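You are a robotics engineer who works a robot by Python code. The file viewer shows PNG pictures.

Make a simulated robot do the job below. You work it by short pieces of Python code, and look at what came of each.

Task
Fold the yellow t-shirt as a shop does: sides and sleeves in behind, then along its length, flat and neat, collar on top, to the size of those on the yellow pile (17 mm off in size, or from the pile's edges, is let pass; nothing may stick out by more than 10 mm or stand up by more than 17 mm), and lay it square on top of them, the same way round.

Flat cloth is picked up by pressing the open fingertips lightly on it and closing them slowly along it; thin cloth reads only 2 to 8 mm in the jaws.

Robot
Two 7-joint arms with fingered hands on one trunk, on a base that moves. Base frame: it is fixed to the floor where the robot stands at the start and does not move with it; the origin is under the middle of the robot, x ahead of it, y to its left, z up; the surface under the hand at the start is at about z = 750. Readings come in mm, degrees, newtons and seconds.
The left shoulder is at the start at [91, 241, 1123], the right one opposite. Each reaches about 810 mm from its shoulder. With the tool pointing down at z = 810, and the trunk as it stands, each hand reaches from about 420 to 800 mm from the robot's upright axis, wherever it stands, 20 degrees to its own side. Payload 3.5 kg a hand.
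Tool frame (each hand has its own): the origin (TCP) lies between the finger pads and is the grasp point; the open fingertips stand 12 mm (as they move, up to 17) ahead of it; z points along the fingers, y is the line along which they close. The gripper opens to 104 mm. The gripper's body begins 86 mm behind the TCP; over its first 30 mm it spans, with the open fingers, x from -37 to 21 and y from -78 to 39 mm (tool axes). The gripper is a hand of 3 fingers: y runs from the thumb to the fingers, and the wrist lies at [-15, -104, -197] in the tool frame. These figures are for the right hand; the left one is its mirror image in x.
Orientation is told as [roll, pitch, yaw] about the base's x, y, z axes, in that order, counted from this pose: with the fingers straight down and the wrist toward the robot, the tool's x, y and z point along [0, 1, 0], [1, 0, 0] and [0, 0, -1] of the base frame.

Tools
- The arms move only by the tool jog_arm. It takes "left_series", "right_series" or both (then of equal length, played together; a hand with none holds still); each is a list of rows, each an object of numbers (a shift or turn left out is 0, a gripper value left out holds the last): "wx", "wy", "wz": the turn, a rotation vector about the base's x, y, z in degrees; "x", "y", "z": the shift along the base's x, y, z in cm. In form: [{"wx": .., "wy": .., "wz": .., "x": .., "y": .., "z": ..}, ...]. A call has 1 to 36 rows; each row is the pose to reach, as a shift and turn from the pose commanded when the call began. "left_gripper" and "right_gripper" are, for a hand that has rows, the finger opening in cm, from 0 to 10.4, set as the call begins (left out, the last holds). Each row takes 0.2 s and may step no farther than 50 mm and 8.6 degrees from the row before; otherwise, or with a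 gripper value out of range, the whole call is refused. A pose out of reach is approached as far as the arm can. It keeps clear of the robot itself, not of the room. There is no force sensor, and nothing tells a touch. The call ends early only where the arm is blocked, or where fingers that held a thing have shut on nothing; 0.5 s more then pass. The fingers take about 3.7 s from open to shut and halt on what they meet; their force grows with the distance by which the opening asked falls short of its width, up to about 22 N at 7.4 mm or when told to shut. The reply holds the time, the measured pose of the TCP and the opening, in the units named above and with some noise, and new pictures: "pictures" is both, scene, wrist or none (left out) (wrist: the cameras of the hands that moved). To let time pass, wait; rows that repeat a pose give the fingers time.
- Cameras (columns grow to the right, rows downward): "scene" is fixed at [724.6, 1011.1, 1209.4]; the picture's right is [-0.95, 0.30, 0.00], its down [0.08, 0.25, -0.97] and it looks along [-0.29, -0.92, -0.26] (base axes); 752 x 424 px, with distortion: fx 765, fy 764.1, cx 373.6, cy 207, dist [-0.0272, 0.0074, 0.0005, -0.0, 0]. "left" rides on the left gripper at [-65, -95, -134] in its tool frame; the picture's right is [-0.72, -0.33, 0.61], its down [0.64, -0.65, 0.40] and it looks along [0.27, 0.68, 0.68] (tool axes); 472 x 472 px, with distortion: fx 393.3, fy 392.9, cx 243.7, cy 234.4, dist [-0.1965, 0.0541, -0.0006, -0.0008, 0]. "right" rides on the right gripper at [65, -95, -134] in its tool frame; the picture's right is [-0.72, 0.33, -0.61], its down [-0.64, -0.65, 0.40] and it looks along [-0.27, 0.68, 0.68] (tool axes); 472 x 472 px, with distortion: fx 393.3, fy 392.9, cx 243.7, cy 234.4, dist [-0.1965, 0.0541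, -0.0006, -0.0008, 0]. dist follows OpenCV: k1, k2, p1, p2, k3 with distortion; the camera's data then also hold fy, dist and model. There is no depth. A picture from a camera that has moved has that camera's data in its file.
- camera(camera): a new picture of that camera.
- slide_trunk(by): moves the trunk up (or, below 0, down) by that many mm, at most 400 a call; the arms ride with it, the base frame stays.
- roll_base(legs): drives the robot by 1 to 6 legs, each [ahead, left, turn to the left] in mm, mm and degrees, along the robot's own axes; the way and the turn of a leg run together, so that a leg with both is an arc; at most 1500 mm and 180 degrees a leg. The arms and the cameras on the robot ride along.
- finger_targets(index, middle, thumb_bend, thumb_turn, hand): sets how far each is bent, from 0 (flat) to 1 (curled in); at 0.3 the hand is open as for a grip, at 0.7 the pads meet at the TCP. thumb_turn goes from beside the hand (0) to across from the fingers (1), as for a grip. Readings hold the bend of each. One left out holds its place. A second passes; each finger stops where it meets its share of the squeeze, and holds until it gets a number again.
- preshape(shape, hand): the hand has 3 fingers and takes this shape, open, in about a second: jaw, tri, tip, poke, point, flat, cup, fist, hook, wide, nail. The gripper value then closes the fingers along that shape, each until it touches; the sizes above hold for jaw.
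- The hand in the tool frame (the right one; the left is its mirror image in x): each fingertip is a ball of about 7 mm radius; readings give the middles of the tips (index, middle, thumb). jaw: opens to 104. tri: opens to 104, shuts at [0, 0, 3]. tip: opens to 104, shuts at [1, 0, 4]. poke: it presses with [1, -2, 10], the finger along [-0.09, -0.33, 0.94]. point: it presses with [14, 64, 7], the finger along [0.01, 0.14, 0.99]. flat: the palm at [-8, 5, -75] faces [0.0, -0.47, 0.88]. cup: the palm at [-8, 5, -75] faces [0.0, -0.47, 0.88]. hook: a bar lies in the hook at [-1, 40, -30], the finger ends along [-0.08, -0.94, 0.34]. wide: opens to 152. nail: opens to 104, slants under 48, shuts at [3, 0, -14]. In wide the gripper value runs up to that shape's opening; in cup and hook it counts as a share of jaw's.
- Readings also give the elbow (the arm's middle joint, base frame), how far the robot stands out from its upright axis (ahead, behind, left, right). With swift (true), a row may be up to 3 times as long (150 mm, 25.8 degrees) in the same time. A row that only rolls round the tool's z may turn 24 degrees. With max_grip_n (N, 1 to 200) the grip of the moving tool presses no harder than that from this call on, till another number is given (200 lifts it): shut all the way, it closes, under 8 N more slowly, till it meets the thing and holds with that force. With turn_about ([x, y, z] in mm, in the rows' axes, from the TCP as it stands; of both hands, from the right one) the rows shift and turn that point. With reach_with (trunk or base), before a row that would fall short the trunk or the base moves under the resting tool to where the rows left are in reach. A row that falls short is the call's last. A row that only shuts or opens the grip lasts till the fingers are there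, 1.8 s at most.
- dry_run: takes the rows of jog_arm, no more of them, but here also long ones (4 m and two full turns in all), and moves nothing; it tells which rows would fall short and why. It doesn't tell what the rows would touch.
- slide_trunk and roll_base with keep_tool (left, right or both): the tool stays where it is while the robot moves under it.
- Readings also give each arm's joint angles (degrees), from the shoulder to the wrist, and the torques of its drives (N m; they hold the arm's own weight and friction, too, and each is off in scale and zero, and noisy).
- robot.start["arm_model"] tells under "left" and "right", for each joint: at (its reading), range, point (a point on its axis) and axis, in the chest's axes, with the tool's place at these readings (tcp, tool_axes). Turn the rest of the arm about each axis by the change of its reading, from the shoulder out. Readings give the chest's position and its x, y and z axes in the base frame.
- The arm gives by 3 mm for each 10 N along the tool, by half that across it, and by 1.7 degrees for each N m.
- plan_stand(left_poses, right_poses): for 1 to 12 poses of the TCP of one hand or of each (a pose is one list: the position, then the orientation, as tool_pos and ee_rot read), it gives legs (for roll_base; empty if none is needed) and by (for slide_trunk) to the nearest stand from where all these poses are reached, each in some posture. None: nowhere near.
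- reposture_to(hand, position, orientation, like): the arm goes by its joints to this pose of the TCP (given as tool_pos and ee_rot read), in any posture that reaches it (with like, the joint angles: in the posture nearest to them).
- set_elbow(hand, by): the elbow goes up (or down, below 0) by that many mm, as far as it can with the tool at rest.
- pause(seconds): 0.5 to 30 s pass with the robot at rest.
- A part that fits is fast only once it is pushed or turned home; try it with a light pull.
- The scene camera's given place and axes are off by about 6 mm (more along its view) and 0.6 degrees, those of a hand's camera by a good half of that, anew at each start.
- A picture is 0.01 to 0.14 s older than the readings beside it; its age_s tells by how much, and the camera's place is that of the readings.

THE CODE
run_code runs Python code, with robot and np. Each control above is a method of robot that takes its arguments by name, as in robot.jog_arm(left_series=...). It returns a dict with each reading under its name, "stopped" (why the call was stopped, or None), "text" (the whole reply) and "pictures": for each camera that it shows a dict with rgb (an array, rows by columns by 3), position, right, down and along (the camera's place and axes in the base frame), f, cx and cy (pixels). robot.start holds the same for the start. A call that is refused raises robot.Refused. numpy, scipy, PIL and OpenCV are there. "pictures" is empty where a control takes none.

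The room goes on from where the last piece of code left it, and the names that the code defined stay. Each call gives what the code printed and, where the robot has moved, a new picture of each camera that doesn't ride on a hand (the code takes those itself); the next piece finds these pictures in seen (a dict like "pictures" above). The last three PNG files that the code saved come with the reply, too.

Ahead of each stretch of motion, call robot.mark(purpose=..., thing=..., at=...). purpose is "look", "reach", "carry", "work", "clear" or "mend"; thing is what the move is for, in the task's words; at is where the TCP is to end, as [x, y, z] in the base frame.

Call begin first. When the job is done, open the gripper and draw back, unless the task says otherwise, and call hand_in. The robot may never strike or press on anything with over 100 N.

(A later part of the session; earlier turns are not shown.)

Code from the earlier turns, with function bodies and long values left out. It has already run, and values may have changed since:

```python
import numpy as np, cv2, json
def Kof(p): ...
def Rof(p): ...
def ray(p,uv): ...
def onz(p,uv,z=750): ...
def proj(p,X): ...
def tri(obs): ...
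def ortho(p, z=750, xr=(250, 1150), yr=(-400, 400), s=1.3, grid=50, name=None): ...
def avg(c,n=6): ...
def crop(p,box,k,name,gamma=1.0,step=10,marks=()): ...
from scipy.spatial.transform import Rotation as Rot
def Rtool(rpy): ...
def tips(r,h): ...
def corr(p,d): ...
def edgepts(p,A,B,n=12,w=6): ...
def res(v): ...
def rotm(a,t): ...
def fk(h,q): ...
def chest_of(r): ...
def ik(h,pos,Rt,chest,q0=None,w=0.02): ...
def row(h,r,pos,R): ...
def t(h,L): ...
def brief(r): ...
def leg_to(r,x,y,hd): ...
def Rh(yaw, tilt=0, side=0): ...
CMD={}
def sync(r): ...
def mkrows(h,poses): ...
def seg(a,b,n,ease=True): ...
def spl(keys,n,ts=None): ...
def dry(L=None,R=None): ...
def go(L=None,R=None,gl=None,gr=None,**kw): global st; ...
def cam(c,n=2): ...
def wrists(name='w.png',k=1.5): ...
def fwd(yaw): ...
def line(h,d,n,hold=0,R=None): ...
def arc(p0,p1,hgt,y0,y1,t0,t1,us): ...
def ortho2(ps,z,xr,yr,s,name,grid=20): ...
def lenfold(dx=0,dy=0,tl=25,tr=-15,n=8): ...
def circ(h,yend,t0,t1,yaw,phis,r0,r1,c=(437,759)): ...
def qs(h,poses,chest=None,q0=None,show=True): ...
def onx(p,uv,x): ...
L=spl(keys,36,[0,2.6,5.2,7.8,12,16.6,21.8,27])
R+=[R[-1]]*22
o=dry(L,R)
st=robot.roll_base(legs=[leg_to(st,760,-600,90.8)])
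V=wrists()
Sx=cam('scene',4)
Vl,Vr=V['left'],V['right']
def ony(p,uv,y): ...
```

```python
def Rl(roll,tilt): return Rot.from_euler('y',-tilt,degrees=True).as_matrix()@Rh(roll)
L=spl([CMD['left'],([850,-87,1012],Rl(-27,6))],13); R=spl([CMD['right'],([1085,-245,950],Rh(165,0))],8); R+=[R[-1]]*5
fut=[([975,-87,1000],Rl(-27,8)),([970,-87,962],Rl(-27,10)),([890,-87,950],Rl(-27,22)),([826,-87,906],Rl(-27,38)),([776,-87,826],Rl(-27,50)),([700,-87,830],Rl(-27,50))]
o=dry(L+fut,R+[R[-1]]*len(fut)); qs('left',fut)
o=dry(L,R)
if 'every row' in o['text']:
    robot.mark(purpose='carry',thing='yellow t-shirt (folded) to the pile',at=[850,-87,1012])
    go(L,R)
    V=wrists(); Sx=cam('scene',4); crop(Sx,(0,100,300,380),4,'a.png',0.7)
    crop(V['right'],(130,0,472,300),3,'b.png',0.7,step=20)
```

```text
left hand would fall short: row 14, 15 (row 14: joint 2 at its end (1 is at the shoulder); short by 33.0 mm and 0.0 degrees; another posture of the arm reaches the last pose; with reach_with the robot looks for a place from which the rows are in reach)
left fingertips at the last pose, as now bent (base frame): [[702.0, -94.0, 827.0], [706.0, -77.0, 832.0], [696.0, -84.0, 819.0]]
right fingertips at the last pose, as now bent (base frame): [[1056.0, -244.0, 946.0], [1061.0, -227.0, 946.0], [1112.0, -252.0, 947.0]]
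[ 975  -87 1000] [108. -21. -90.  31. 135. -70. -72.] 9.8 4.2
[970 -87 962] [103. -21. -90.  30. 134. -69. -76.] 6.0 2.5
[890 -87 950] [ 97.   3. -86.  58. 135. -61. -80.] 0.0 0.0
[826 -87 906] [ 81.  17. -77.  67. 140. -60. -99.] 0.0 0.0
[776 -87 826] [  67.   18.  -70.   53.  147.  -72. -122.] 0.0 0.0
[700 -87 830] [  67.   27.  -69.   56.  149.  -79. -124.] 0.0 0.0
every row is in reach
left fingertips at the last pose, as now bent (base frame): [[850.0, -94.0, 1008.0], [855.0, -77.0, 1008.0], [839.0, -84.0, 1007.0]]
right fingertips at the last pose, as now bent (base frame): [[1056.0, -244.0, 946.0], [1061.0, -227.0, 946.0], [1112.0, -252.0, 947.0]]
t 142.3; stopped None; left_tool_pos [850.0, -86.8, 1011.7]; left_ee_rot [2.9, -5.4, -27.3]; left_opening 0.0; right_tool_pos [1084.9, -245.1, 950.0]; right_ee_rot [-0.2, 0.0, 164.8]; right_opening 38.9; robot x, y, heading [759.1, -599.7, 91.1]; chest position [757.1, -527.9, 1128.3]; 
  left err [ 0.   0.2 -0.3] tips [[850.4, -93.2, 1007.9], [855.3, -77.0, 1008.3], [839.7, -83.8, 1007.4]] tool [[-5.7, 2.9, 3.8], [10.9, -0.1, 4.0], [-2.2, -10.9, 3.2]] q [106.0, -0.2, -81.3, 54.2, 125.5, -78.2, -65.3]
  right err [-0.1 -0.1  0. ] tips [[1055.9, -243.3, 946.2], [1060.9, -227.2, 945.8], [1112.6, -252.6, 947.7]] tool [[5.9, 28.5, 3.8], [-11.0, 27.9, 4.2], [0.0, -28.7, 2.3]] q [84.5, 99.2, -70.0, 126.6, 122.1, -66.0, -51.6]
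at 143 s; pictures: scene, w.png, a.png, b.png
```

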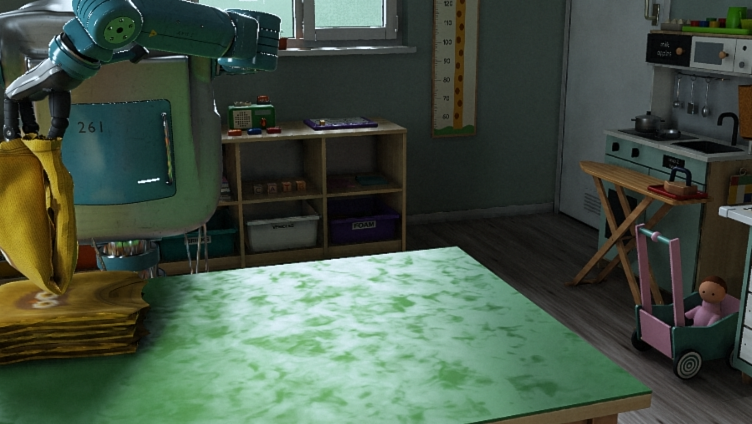

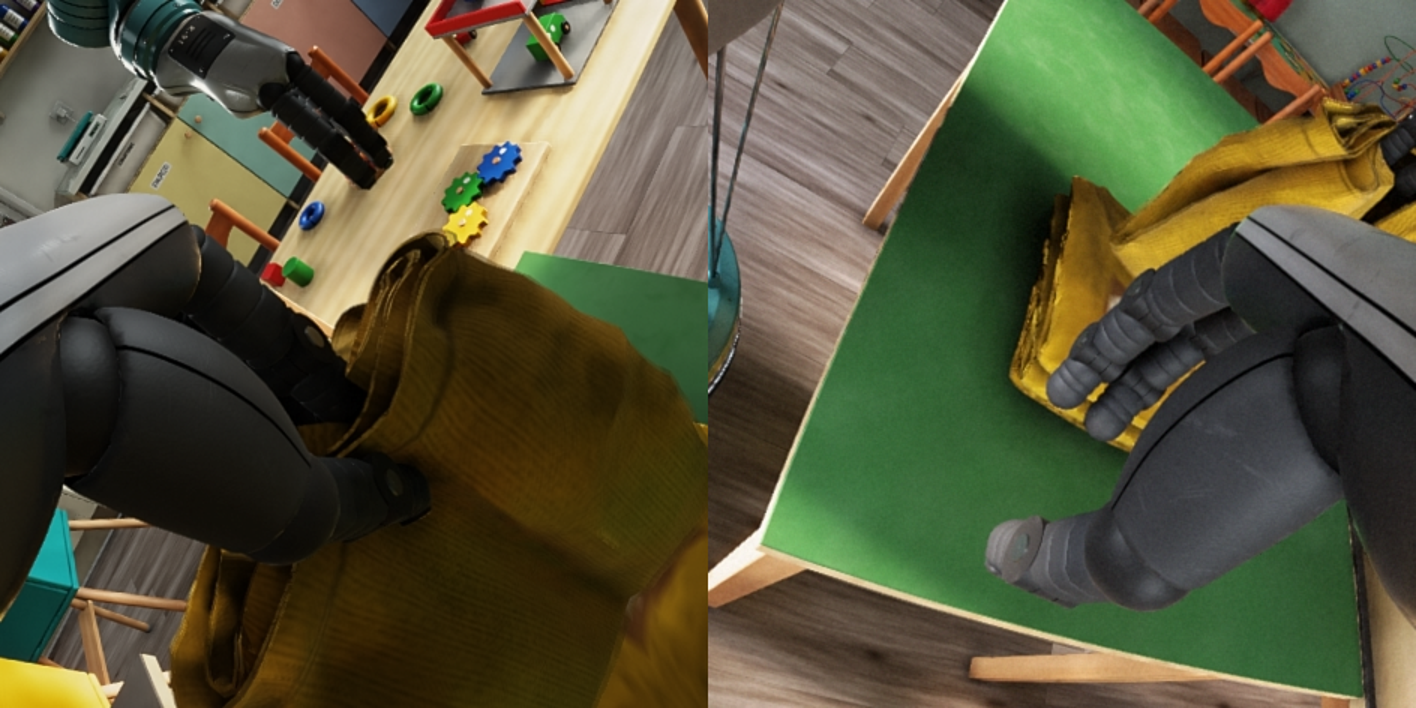

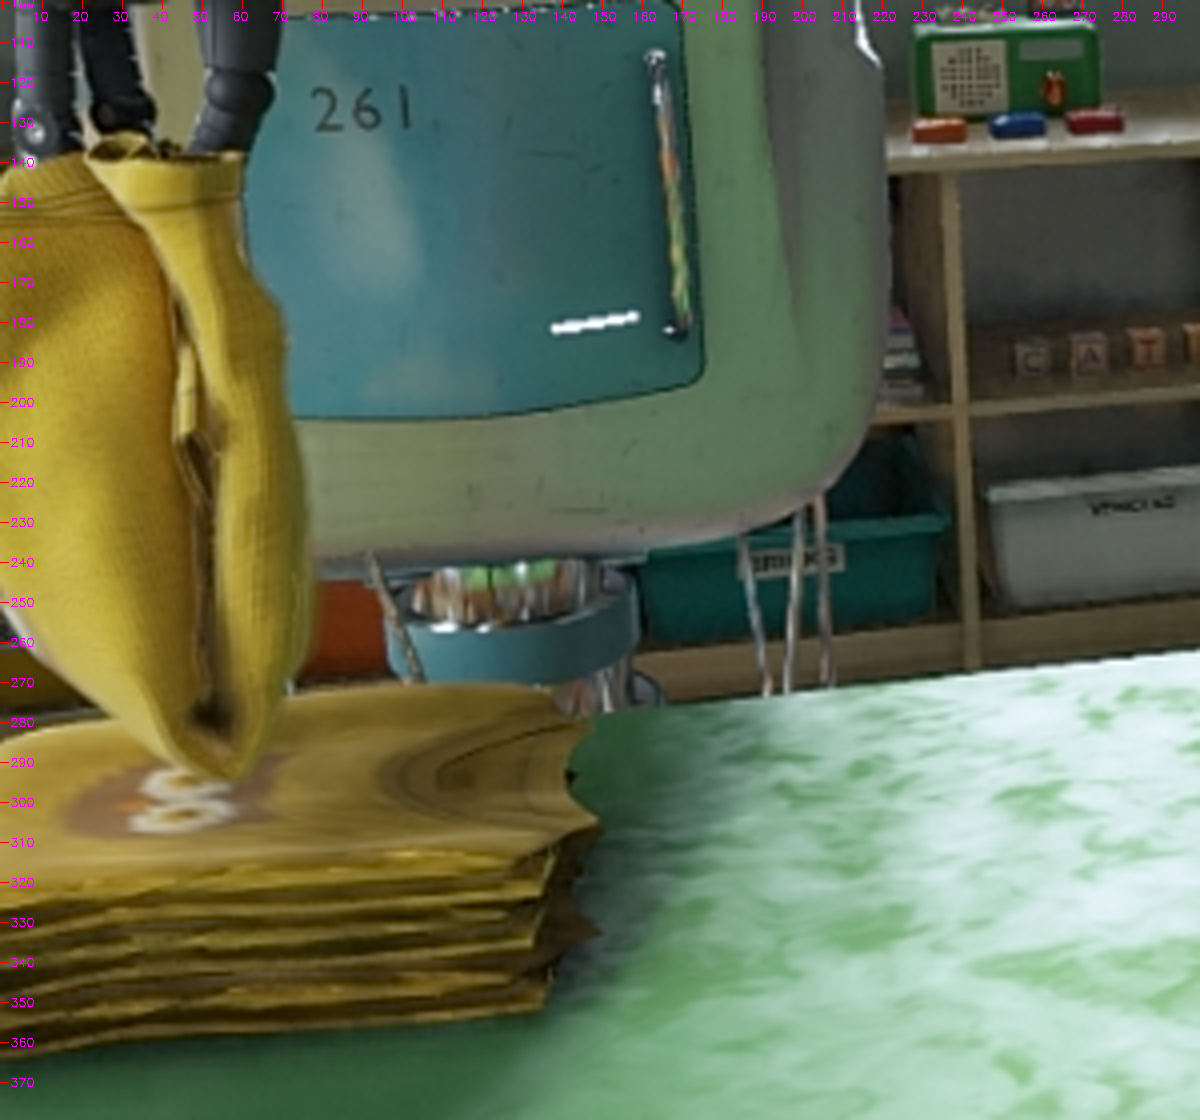

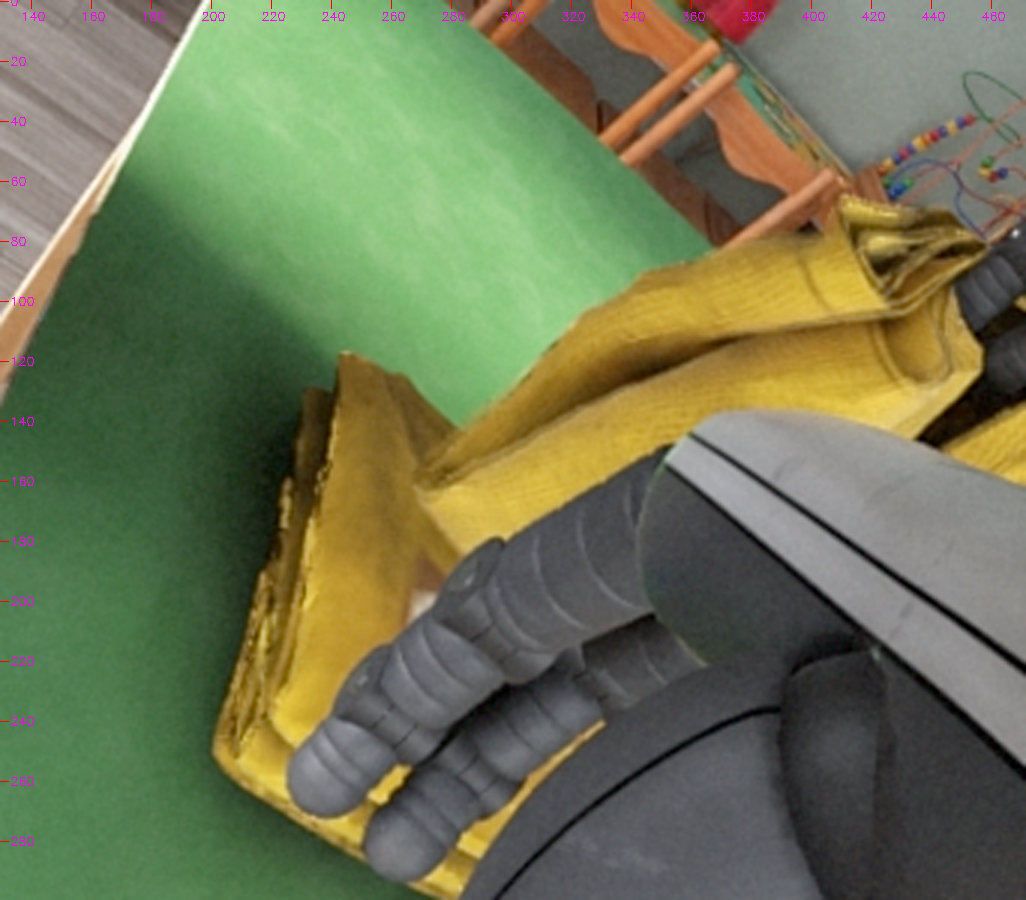

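```python
Vl,Vr=V['left'],V['right']
print('far corner',[ony(Sx,(57,295),y).round().tolist() for y in(-30,-15,0)])
print('near corner',[onz(Vr,(267,162),z).round().tolist() for z in(828,835,842)],[onz(Vl,(472,345),z).round().tolist() for z in(828,835,842)])
print('bottom mid',[onz(Vl,(418,400),z).round().tolist() for z in(830,840)])
fut=[([985,-87,1000],Rl(-27,8)),([980,-87,962],Rl(-27,10)),([890,-87,950],Rl(-27,22)),([826,-87,906],Rl(-27,38)),([776,-87,826],Rl(-27,50)),([700,-87,830],Rl(-27,50))]
for d in ([90,30,0],[110,40,0]):
    dry([(np.array(p)-d,R) for p,R in fut])
```

```text
far corner [[840.0, -30.0, 831.0], [838.0, -15.0, 837.0], [836.0, 0.0, 842.0]]
near corner [[822.0, -148.0, 828.0], [831.0, -153.0, 835.0], [840.0, -158.0, 842.0]] [[824.0, -129.0, 828.0], [822.0, -128.0, 835.0], [820.0, -127.0, 842.0]]
bottom mid [[840.0, -75.0, 830.0], [836.0, -76.0, 840.0]]
every row is in reach
left fingertips at the last pose, as now bent (base frame): [[612.0, -124.0, 827.0], [616.0, -107.0, 831.0], [606.0, -114.0, 819.0]]
every row is in reach
left fingertips at the last pose, as now bent (base frame): [[592.0, -134.0, 827.0], [596.0, -117.0, 831.0], [586.0, -124.0, 819.0]]
at 146 s; pictures: scene
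```

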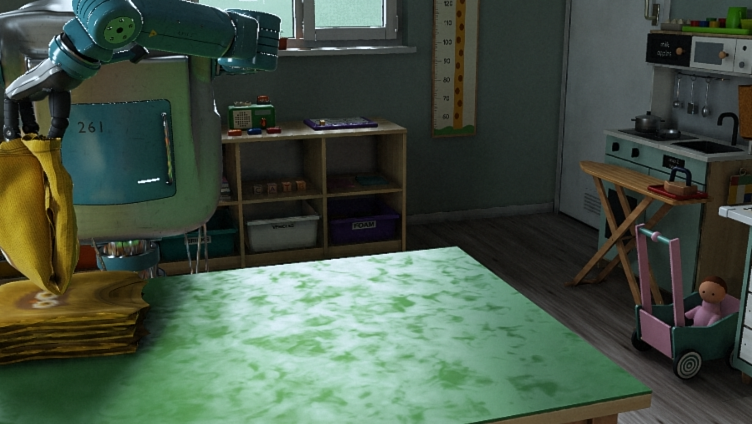

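```python
robot.mark(purpose='carry',thing='yellow t-shirt (folded) onto the pile',at=[776,-89,826])
st=robot.roll_base(legs=[[30,-100,0]]); brief(st); sync(st)
L=spl([CMD['left'],([982,-89,1000],Rl(-24,8)),([976,-89,965],Rl(-24,10)),([940,-89,960],Rl(-24,15)),([890,-89,948],Rl(-24,23)),([852,-89,927],Rl(-24,31))],16)
R=spl([CMD['right'],([1100,-130,930],Rh(165,0))],16)
o=dry(L,R)
if 'every row' in o['text']:
    go(L,R)
    V=wrists(); Sx=cam('scene',4); crop(Sx,(0,130,240,380),4,'a.png',0.7)
    crop(V['right'],(100,0,440,300),3,'b.png',0.7,step=20)
```

```text
t 147.6; stopped None; left_tool_pos [949.7, -55.5, 1011.7]; left_ee_rot [2.8, -5.4, -27.5]; left_opening 0.0; right_tool_pos [1184.0, -214.0, 950.1]; right_ee_rot [-0.2, 0.0, 164.6]; right_opening 38.9; robot x, y, heading [859.8, -565.7, 90.8]; chest position [855.3, -495.6, 1128.3]; 
every row is in reach
left fingertips at the last pose, as now bent (base frame): [[854.0, -96.0, 924.0], [858.0, -79.0, 926.0], [845.0, -87.0, 918.0]]
right fingertips at the last pose, as now bent (base frame): [[1072.0, -129.0, 926.0], [1076.0, -112.0, 926.0], [1127.0, -137.0, 927.0]]
t 151.4; stopped None; left_tool_pos [852.5, -89.3, 927.1]; left_ee_rot [13.7, -28.0, -27.4]; left_opening 0.0; right_tool_pos [1101.1, -129.8, 929.6]; right_ee_rot [-0.1, 0.1, 165.1]; right_opening 38.9; robot x, y, heading [860.2, -565.6, 90.8]; chest position [856.1, -495.7, 1129.1]; 
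  left err [ 0.5 -0.3  0.1] tips [[855.9, -96.7, 924.4], [858.5, -79.1, 926.3], [844.8, -86.9, 918.8]] tool [[-6.1, 4.4, 4.1], [11.3, 0.2, 3.8], [-2.2, -10.9, 3.2]] q [79.9, 32.1, -72.2, 88.2, 130.5, -60.0, -81.7]
  right err [ 1.1  0.2 -0.4] tips [[1072.0, -128.2, 925.7], [1077.0, -112.0, 925.4], [1128.8, -137.2, 927.4]] tool [[5.9, 28.5, 3.8], [-11.0, 27.9, 4.2], [0.0, -28.7, 2.3]] q [83.6, 74.2, -69.2, 118.2, 107.7, -64.2, -35.0]
at 152 s; pictures: scene, w.png, a.png, b.png
```

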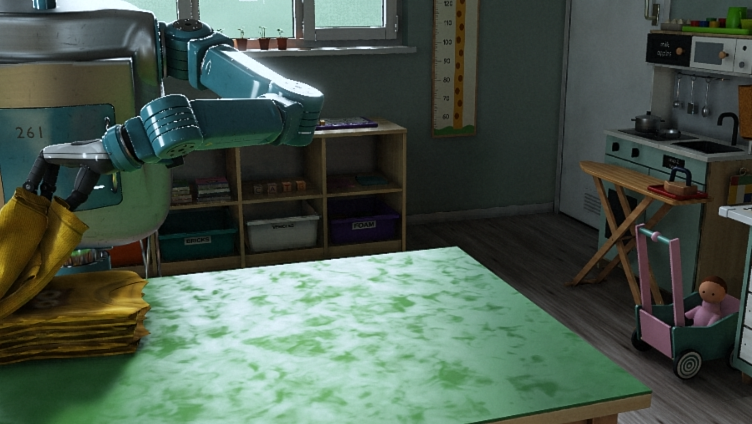

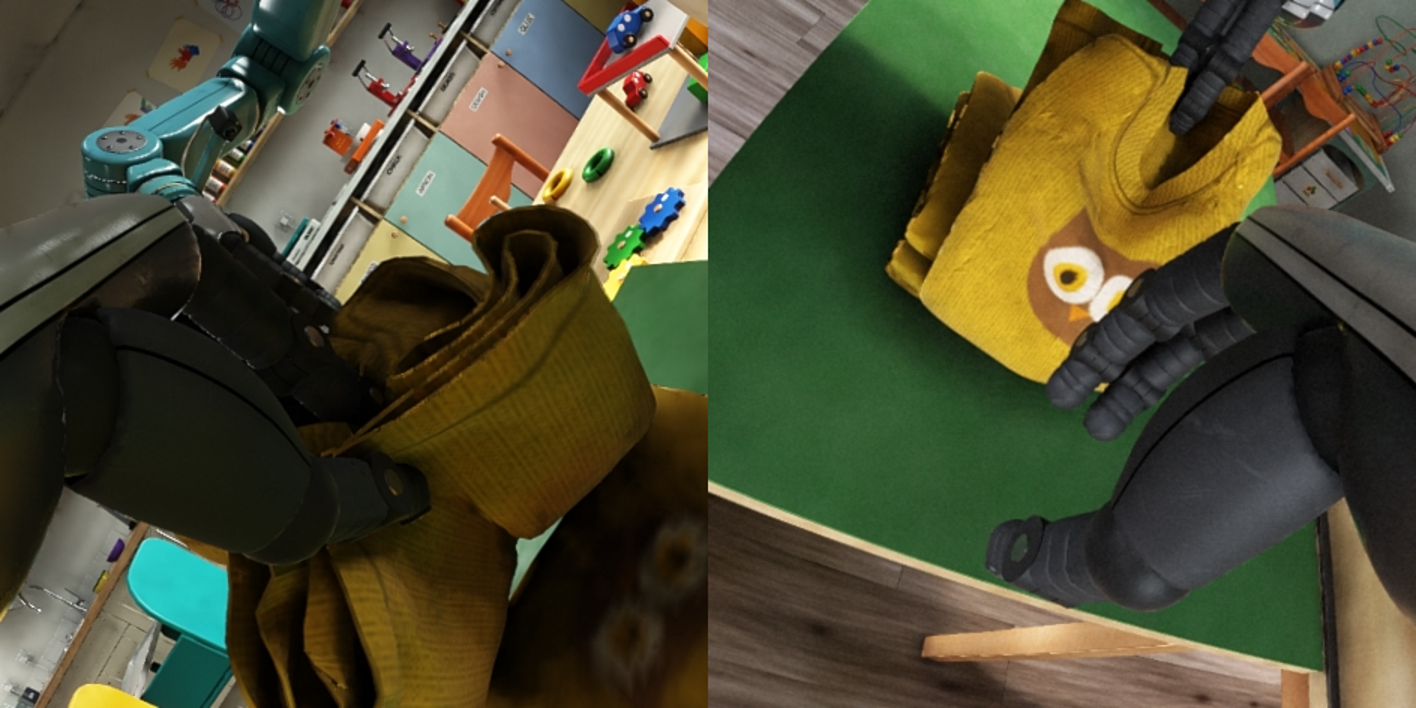

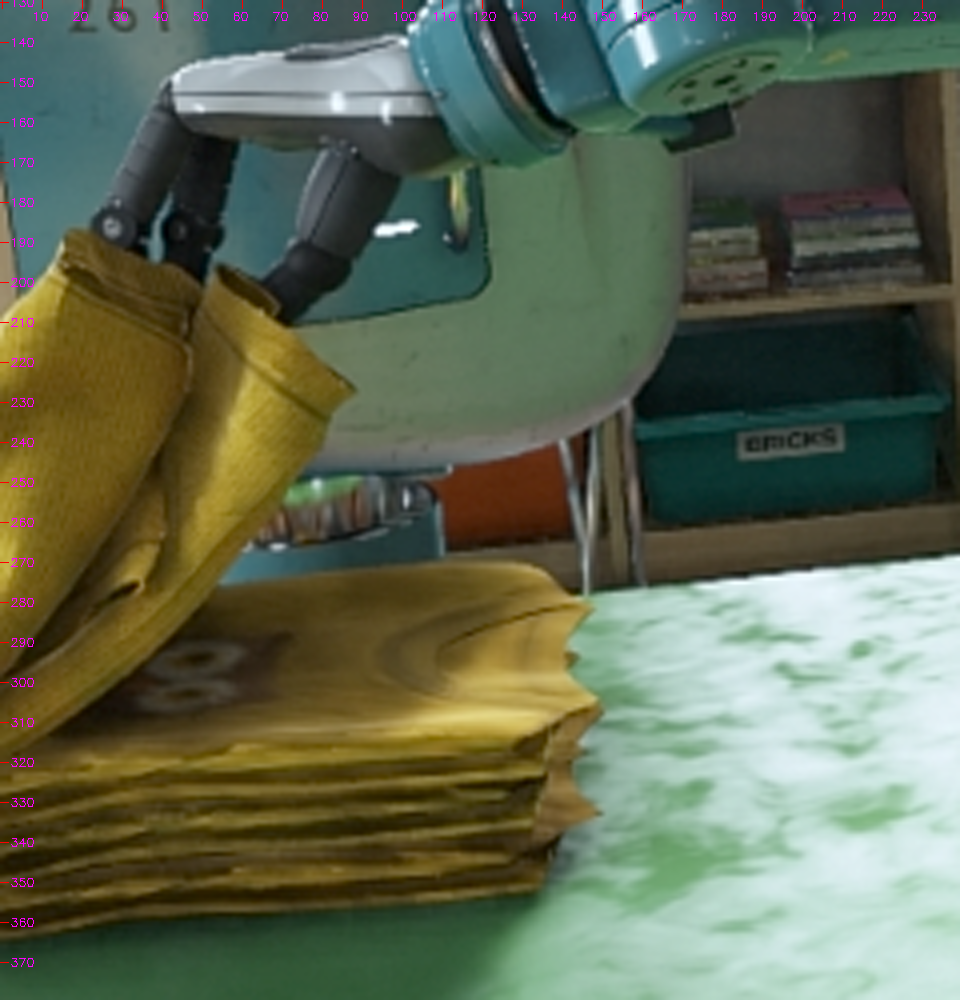

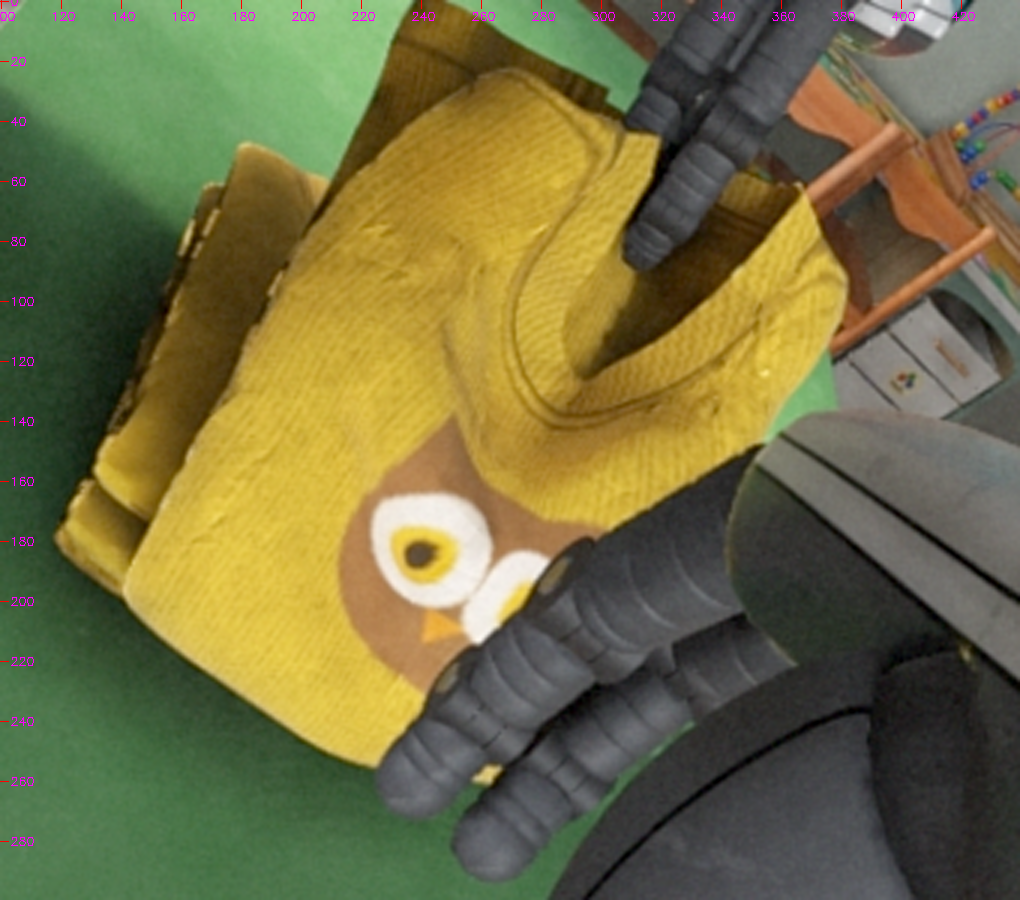

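```python
Vr=V['right']
print('near corner',[onz(Vr,(141,198),z).round().tolist() for z in(795,805,815)])
print('pile corner',[onz(Vr,(132,157),z).round().tolist() for z in(795,803)],onz(Vr,(181,48),803).round())
print('eye',[onz(Vr,(239,183),z).round().tolist() for z in(860,875,890)])
ortho2([Vr],803,(700,1020),(-220,40),3,'a.png')
```

```text
near corner [[963.0, -152.0, 795.0], [971.0, -154.0, 805.0], [978.0, -156.0, 815.0]]
pile corner [[926.0, -173.0, 795.0], [934.0, -174.0, 803.0]] [ 739. -177.  803.]
eye [[951.0, -96.0, 860.0], [967.0, -105.0, 875.0], [984.0, -113.0, 890.0]]
at 152 s; pictures: a.png
```

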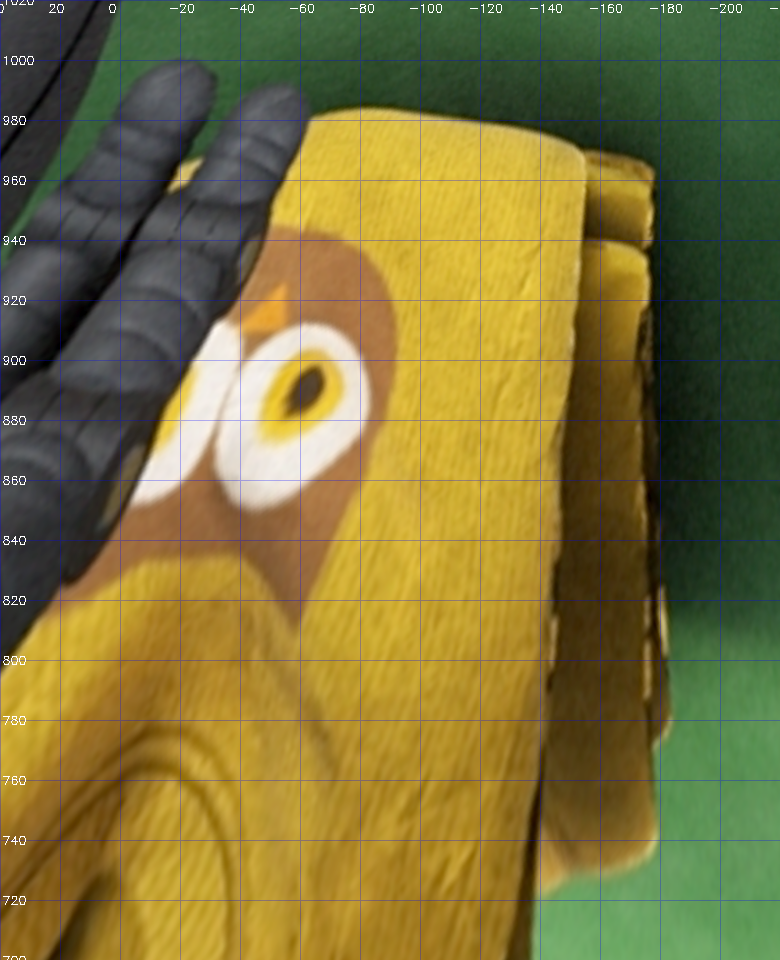

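```python
L=spl([CMD['left'],([822,-92,902],Rl(-22,39)),([798,-94,872],Rl(-19,46)),([783,-94,845],Rl(-15,50))],9)
o=dry(L)
if 'every row' in o['text']:
    go(L)
    V=wrists(); Sx=cam('scene',4); crop(Sx,(0,170,240,380),4,'a.png',0.7)
    ortho2([V['right']],815,(680,1020),(-220,40),3,'b.png')
```

```text
every row is in reach
left fingertips at the last pose, as now bent (base frame): [[787.0, -101.0, 844.0], [788.0, -83.0, 845.0], [779.0, -93.0, 834.0]]
t 154.1; stopped None; left_tool_pos [783.5, -94.1, 844.8]; left_ee_rot [17.0, -47.8, -22.5]; left_opening 0.0; right_tool_pos [1101.0, -129.9, 929.8]; right_ee_rot [-0.1, 0.1, 165.1]; right_opening 38.9; robot x, y, heading [860.2, -565.6, 90.8]; chest position [856.0, -495.5, 1128.4]; 
  left err [ 0.5 -0.1 -0.2] tips [[788.4, -101.1, 844.2], [788.4, -83.2, 844.7], [778.8, -93.4, 834.2]] tool [[-6.1, 4.4, 4.1], [11.3, 0.2, 3.8], [-2.2, -10.9, 3.2]] q [54.3, 37.6, -57.4, 78.4, 144.1, -67.2, -107.7]
at 154 s; pictures: scene, w.png, a.png, b.png
```

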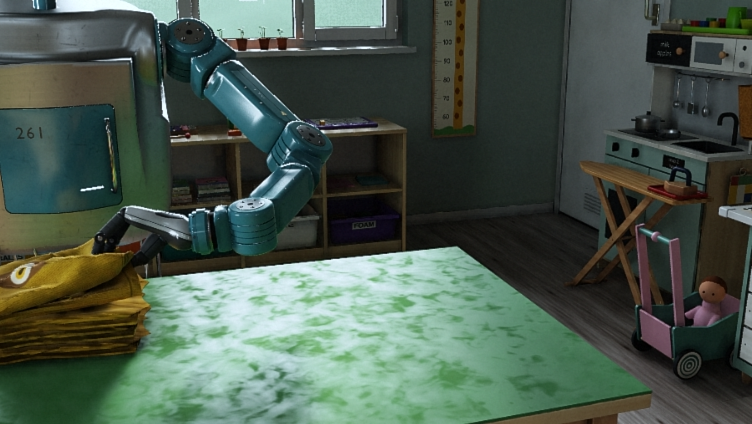

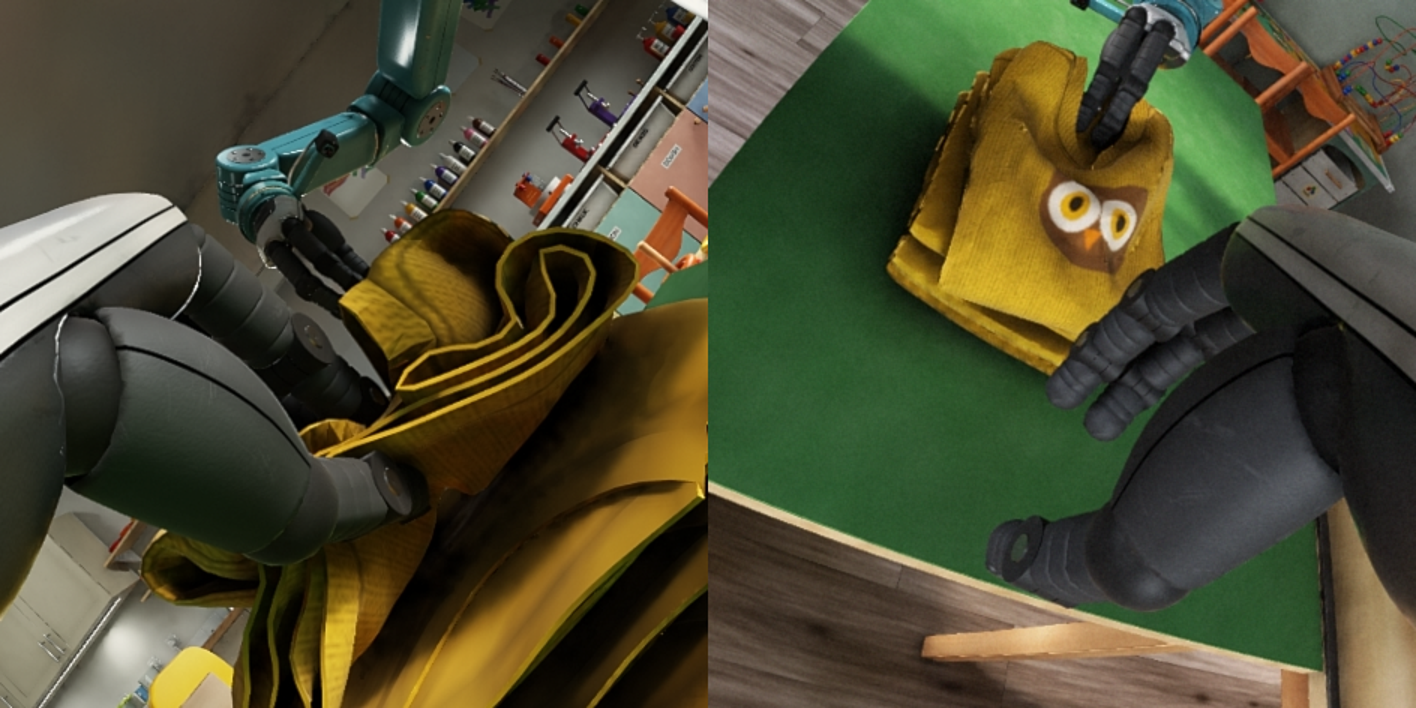

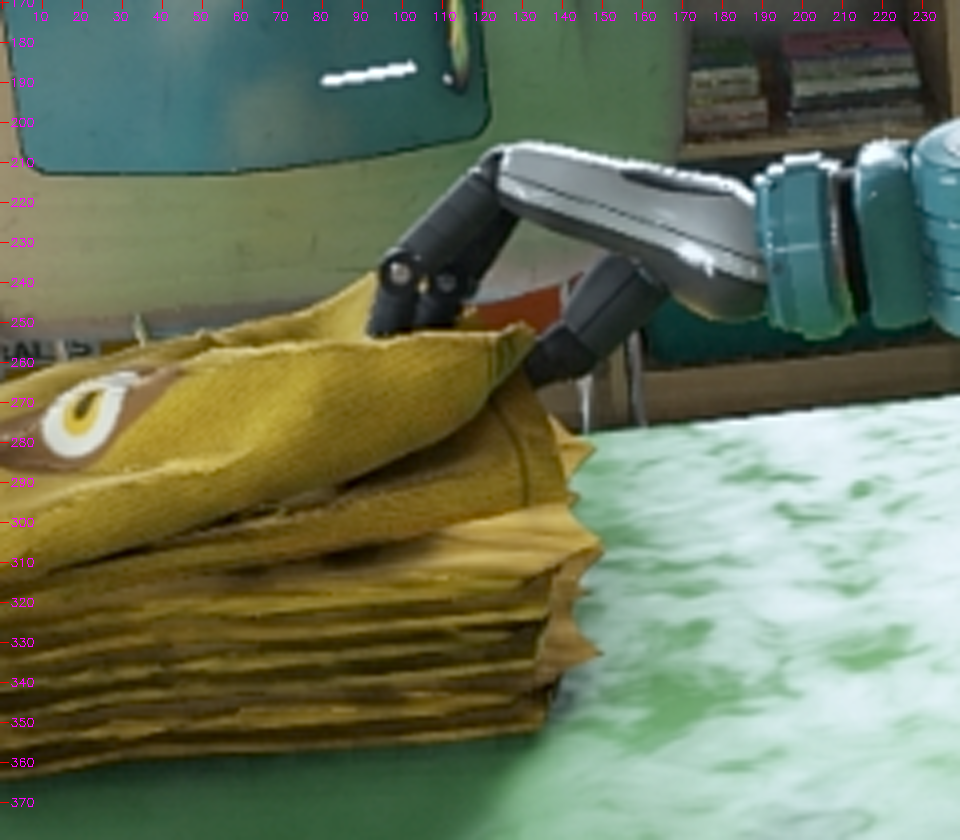

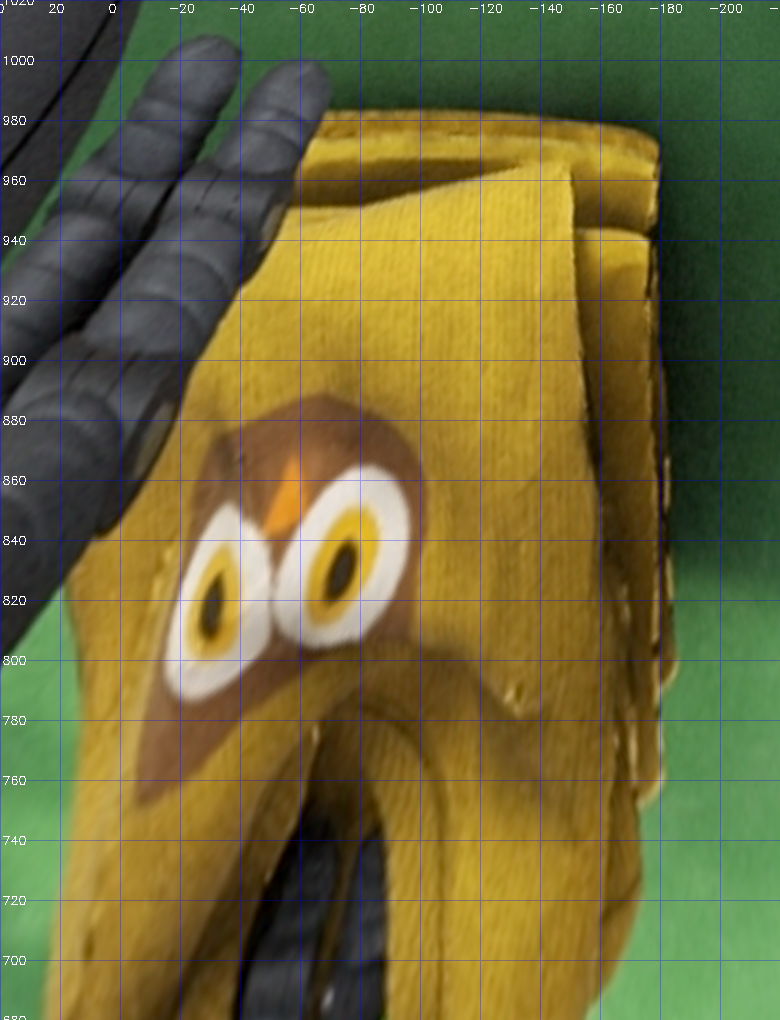

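```python
Rf=Rl(-10,50)
go(seg(CMD['left'],([770,-93,824],Rf),4))
robot.mark(purpose='clear',thing='yellow t-shirt (folded)',at=[690,-90,836])
ty=Rf[:,1]
go(line('left',ty*17,5),gl=34)
V=wrists(); Sx=cam('scene',4); crop(Sx,(0,170,240,380),4,'a.png',0.7)
ortho2([V['right']],815,(680,1020),(-220,40),3,'b.png')
```

```text
t 155.4; stopped None; left_tool_pos [770.7, -92.9, 823.4]; left_ee_rot [11.5, -48.9, -15.2]; left_opening 0.0; right_tool_pos [1101.0, -129.9, 929.8]; right_ee_rot [-0.1, 0.1, 165.1]; right_opening 38.9; robot x, y, heading [860.2, -565.6, 90.8]; chest position [856.1, -495.4, 1128.1]; 
  left err [ 0.7  0.1 -0.6] tips [[775.9, -99.7, 823.3], [775.7, -81.4, 823.1], [766.0, -93.2, 812.8]] tool [[-6.1, 4.4, 4.1], [11.9, 1.0, 4.0], [-2.2, -10.9, 3.2]] q [50.0, 37.3, -53.6, 76.1, 142.4, -67.9, -106.2]
t 157.5; stopped None; left_tool_pos [780.7, -96.8, 836.6]; left_ee_rot [11.5, -48.8, -15.3]; left_opening 34.2; right_tool_pos [1100.9, -129.9, 929.8]; right_ee_rot [-0.1, 0.1, 165.1]; right_opening 38.9; robot x, y, heading [860.2, -565.6, 90.8]; chest position [855.9, -495.4, 1128.1]; 
  left err [-0.1 -0.8 -0.2] tips [[798.4, -107.0, 851.1], [800.5, -90.0, 853.5], [766.9, -92.4, 815.6]] tool [[-6.1, 23.9, 4.2], [11.2, 24.1, 4.2], [0.0, -25.4, 3.0]] q [50.1, 37.9, -53.5, 80.0, 141.7, -65.2, -103.5]
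at 158 s; pictures: scene, w.png, a.png, b.png
```

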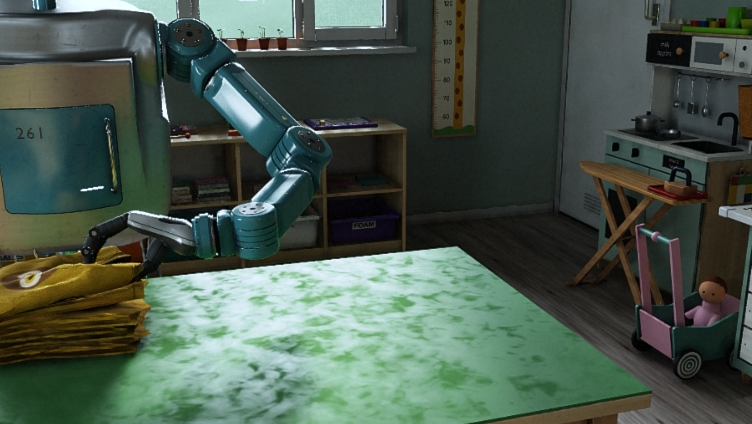

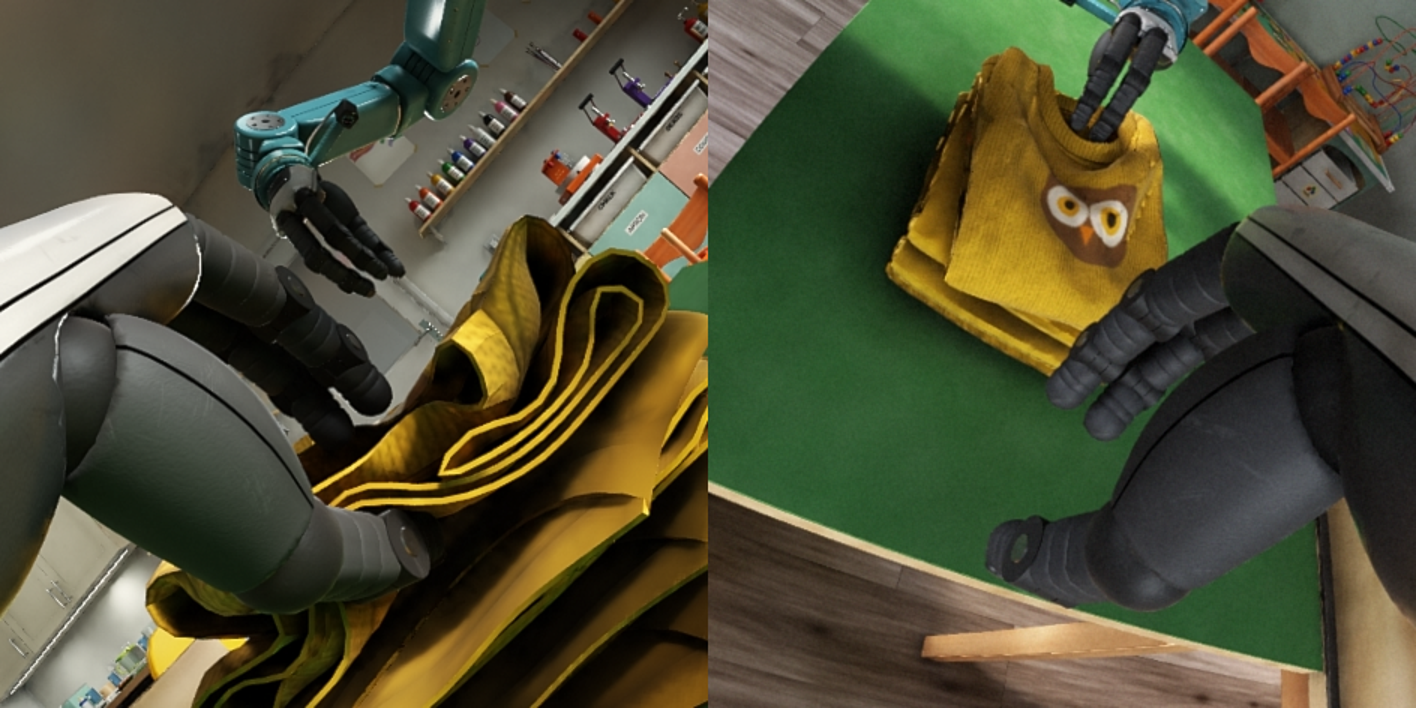

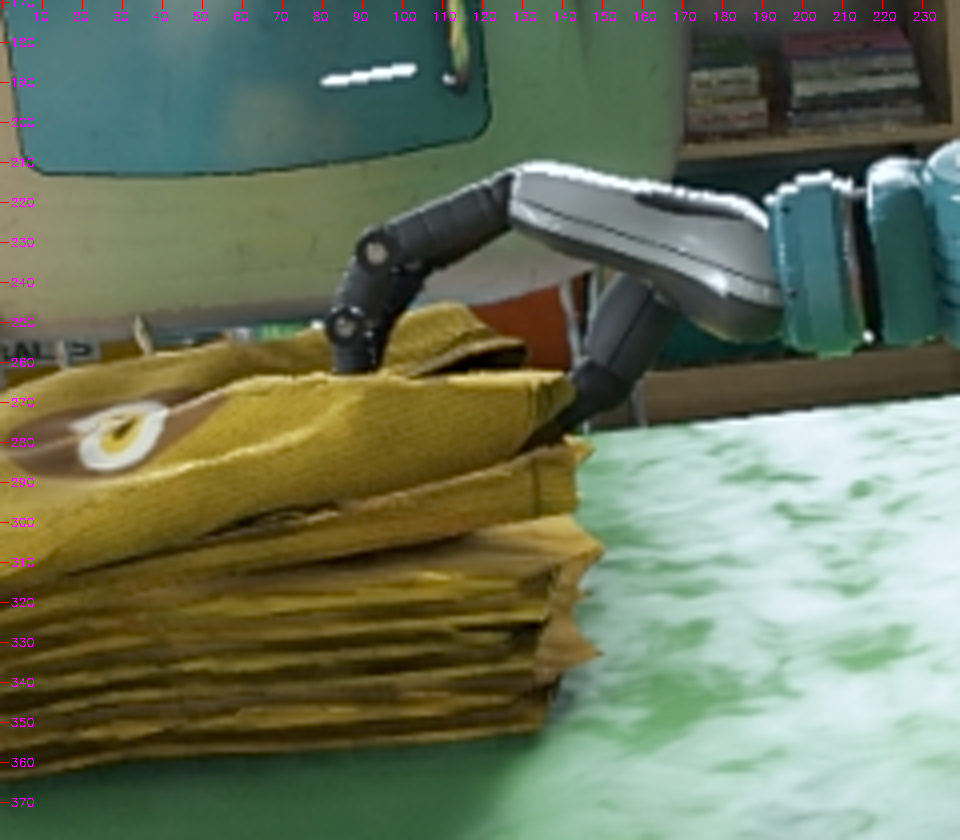

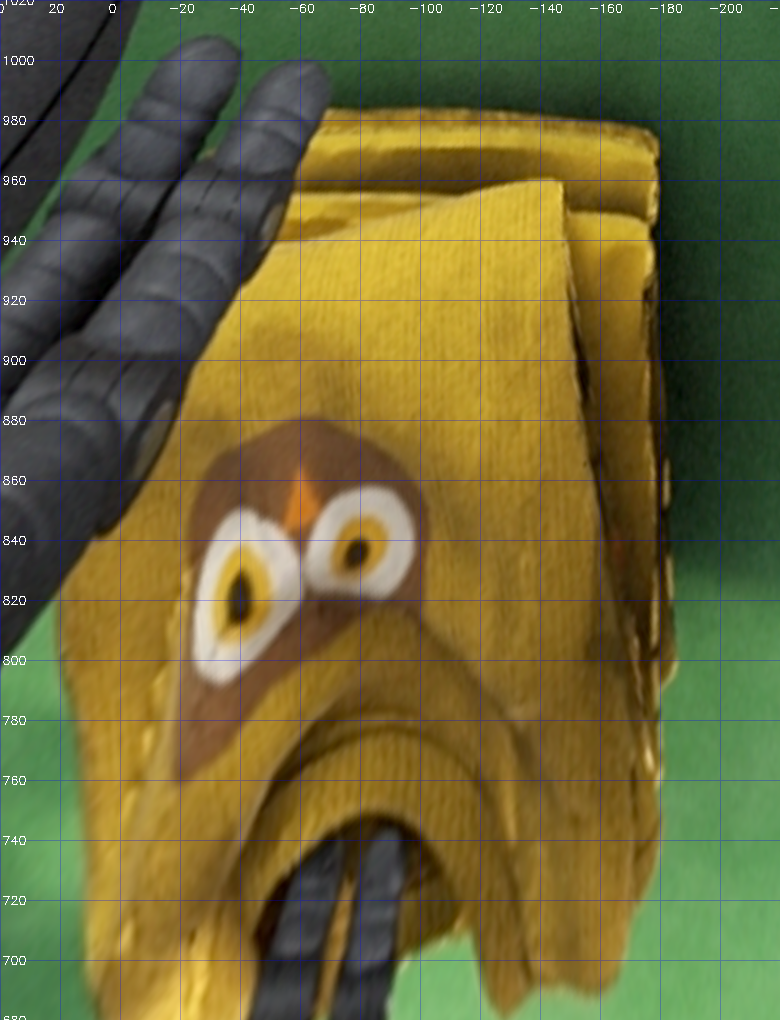

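```python
print(CMD)
V=wrists()
S=cam('scene',3)
from PIL import Image
Image.fromarray(S['rgb'].astype(np.uint8)).resize((1504,848)).save('s.png')
```

```text
{'left': (array([780.76137777, -95.95201902, 836.82491061]), array([[ 1.11618897e-01,  6.33022222e-01,  7.66044443e-01],
       [ 9.84807753e-01, -1.73648178e-01, -1.11022302e-16],
       [ 1.33022222e-01,  7.54406507e-01, -6.42787610e-01]])), 'right': (array([1100., -130.,  930.]), array([[-2.58819045e-01, -9.65925826e-01, -3.83902026e-20],
       [-9.65925826e-01,  2.58819045e-01, -5.76100610e-19],
       [ 5.66406574e-19, -1.12023722e-19, -1.00000000e+00]]))}
at 158 s; pictures: w.png, s.png
```

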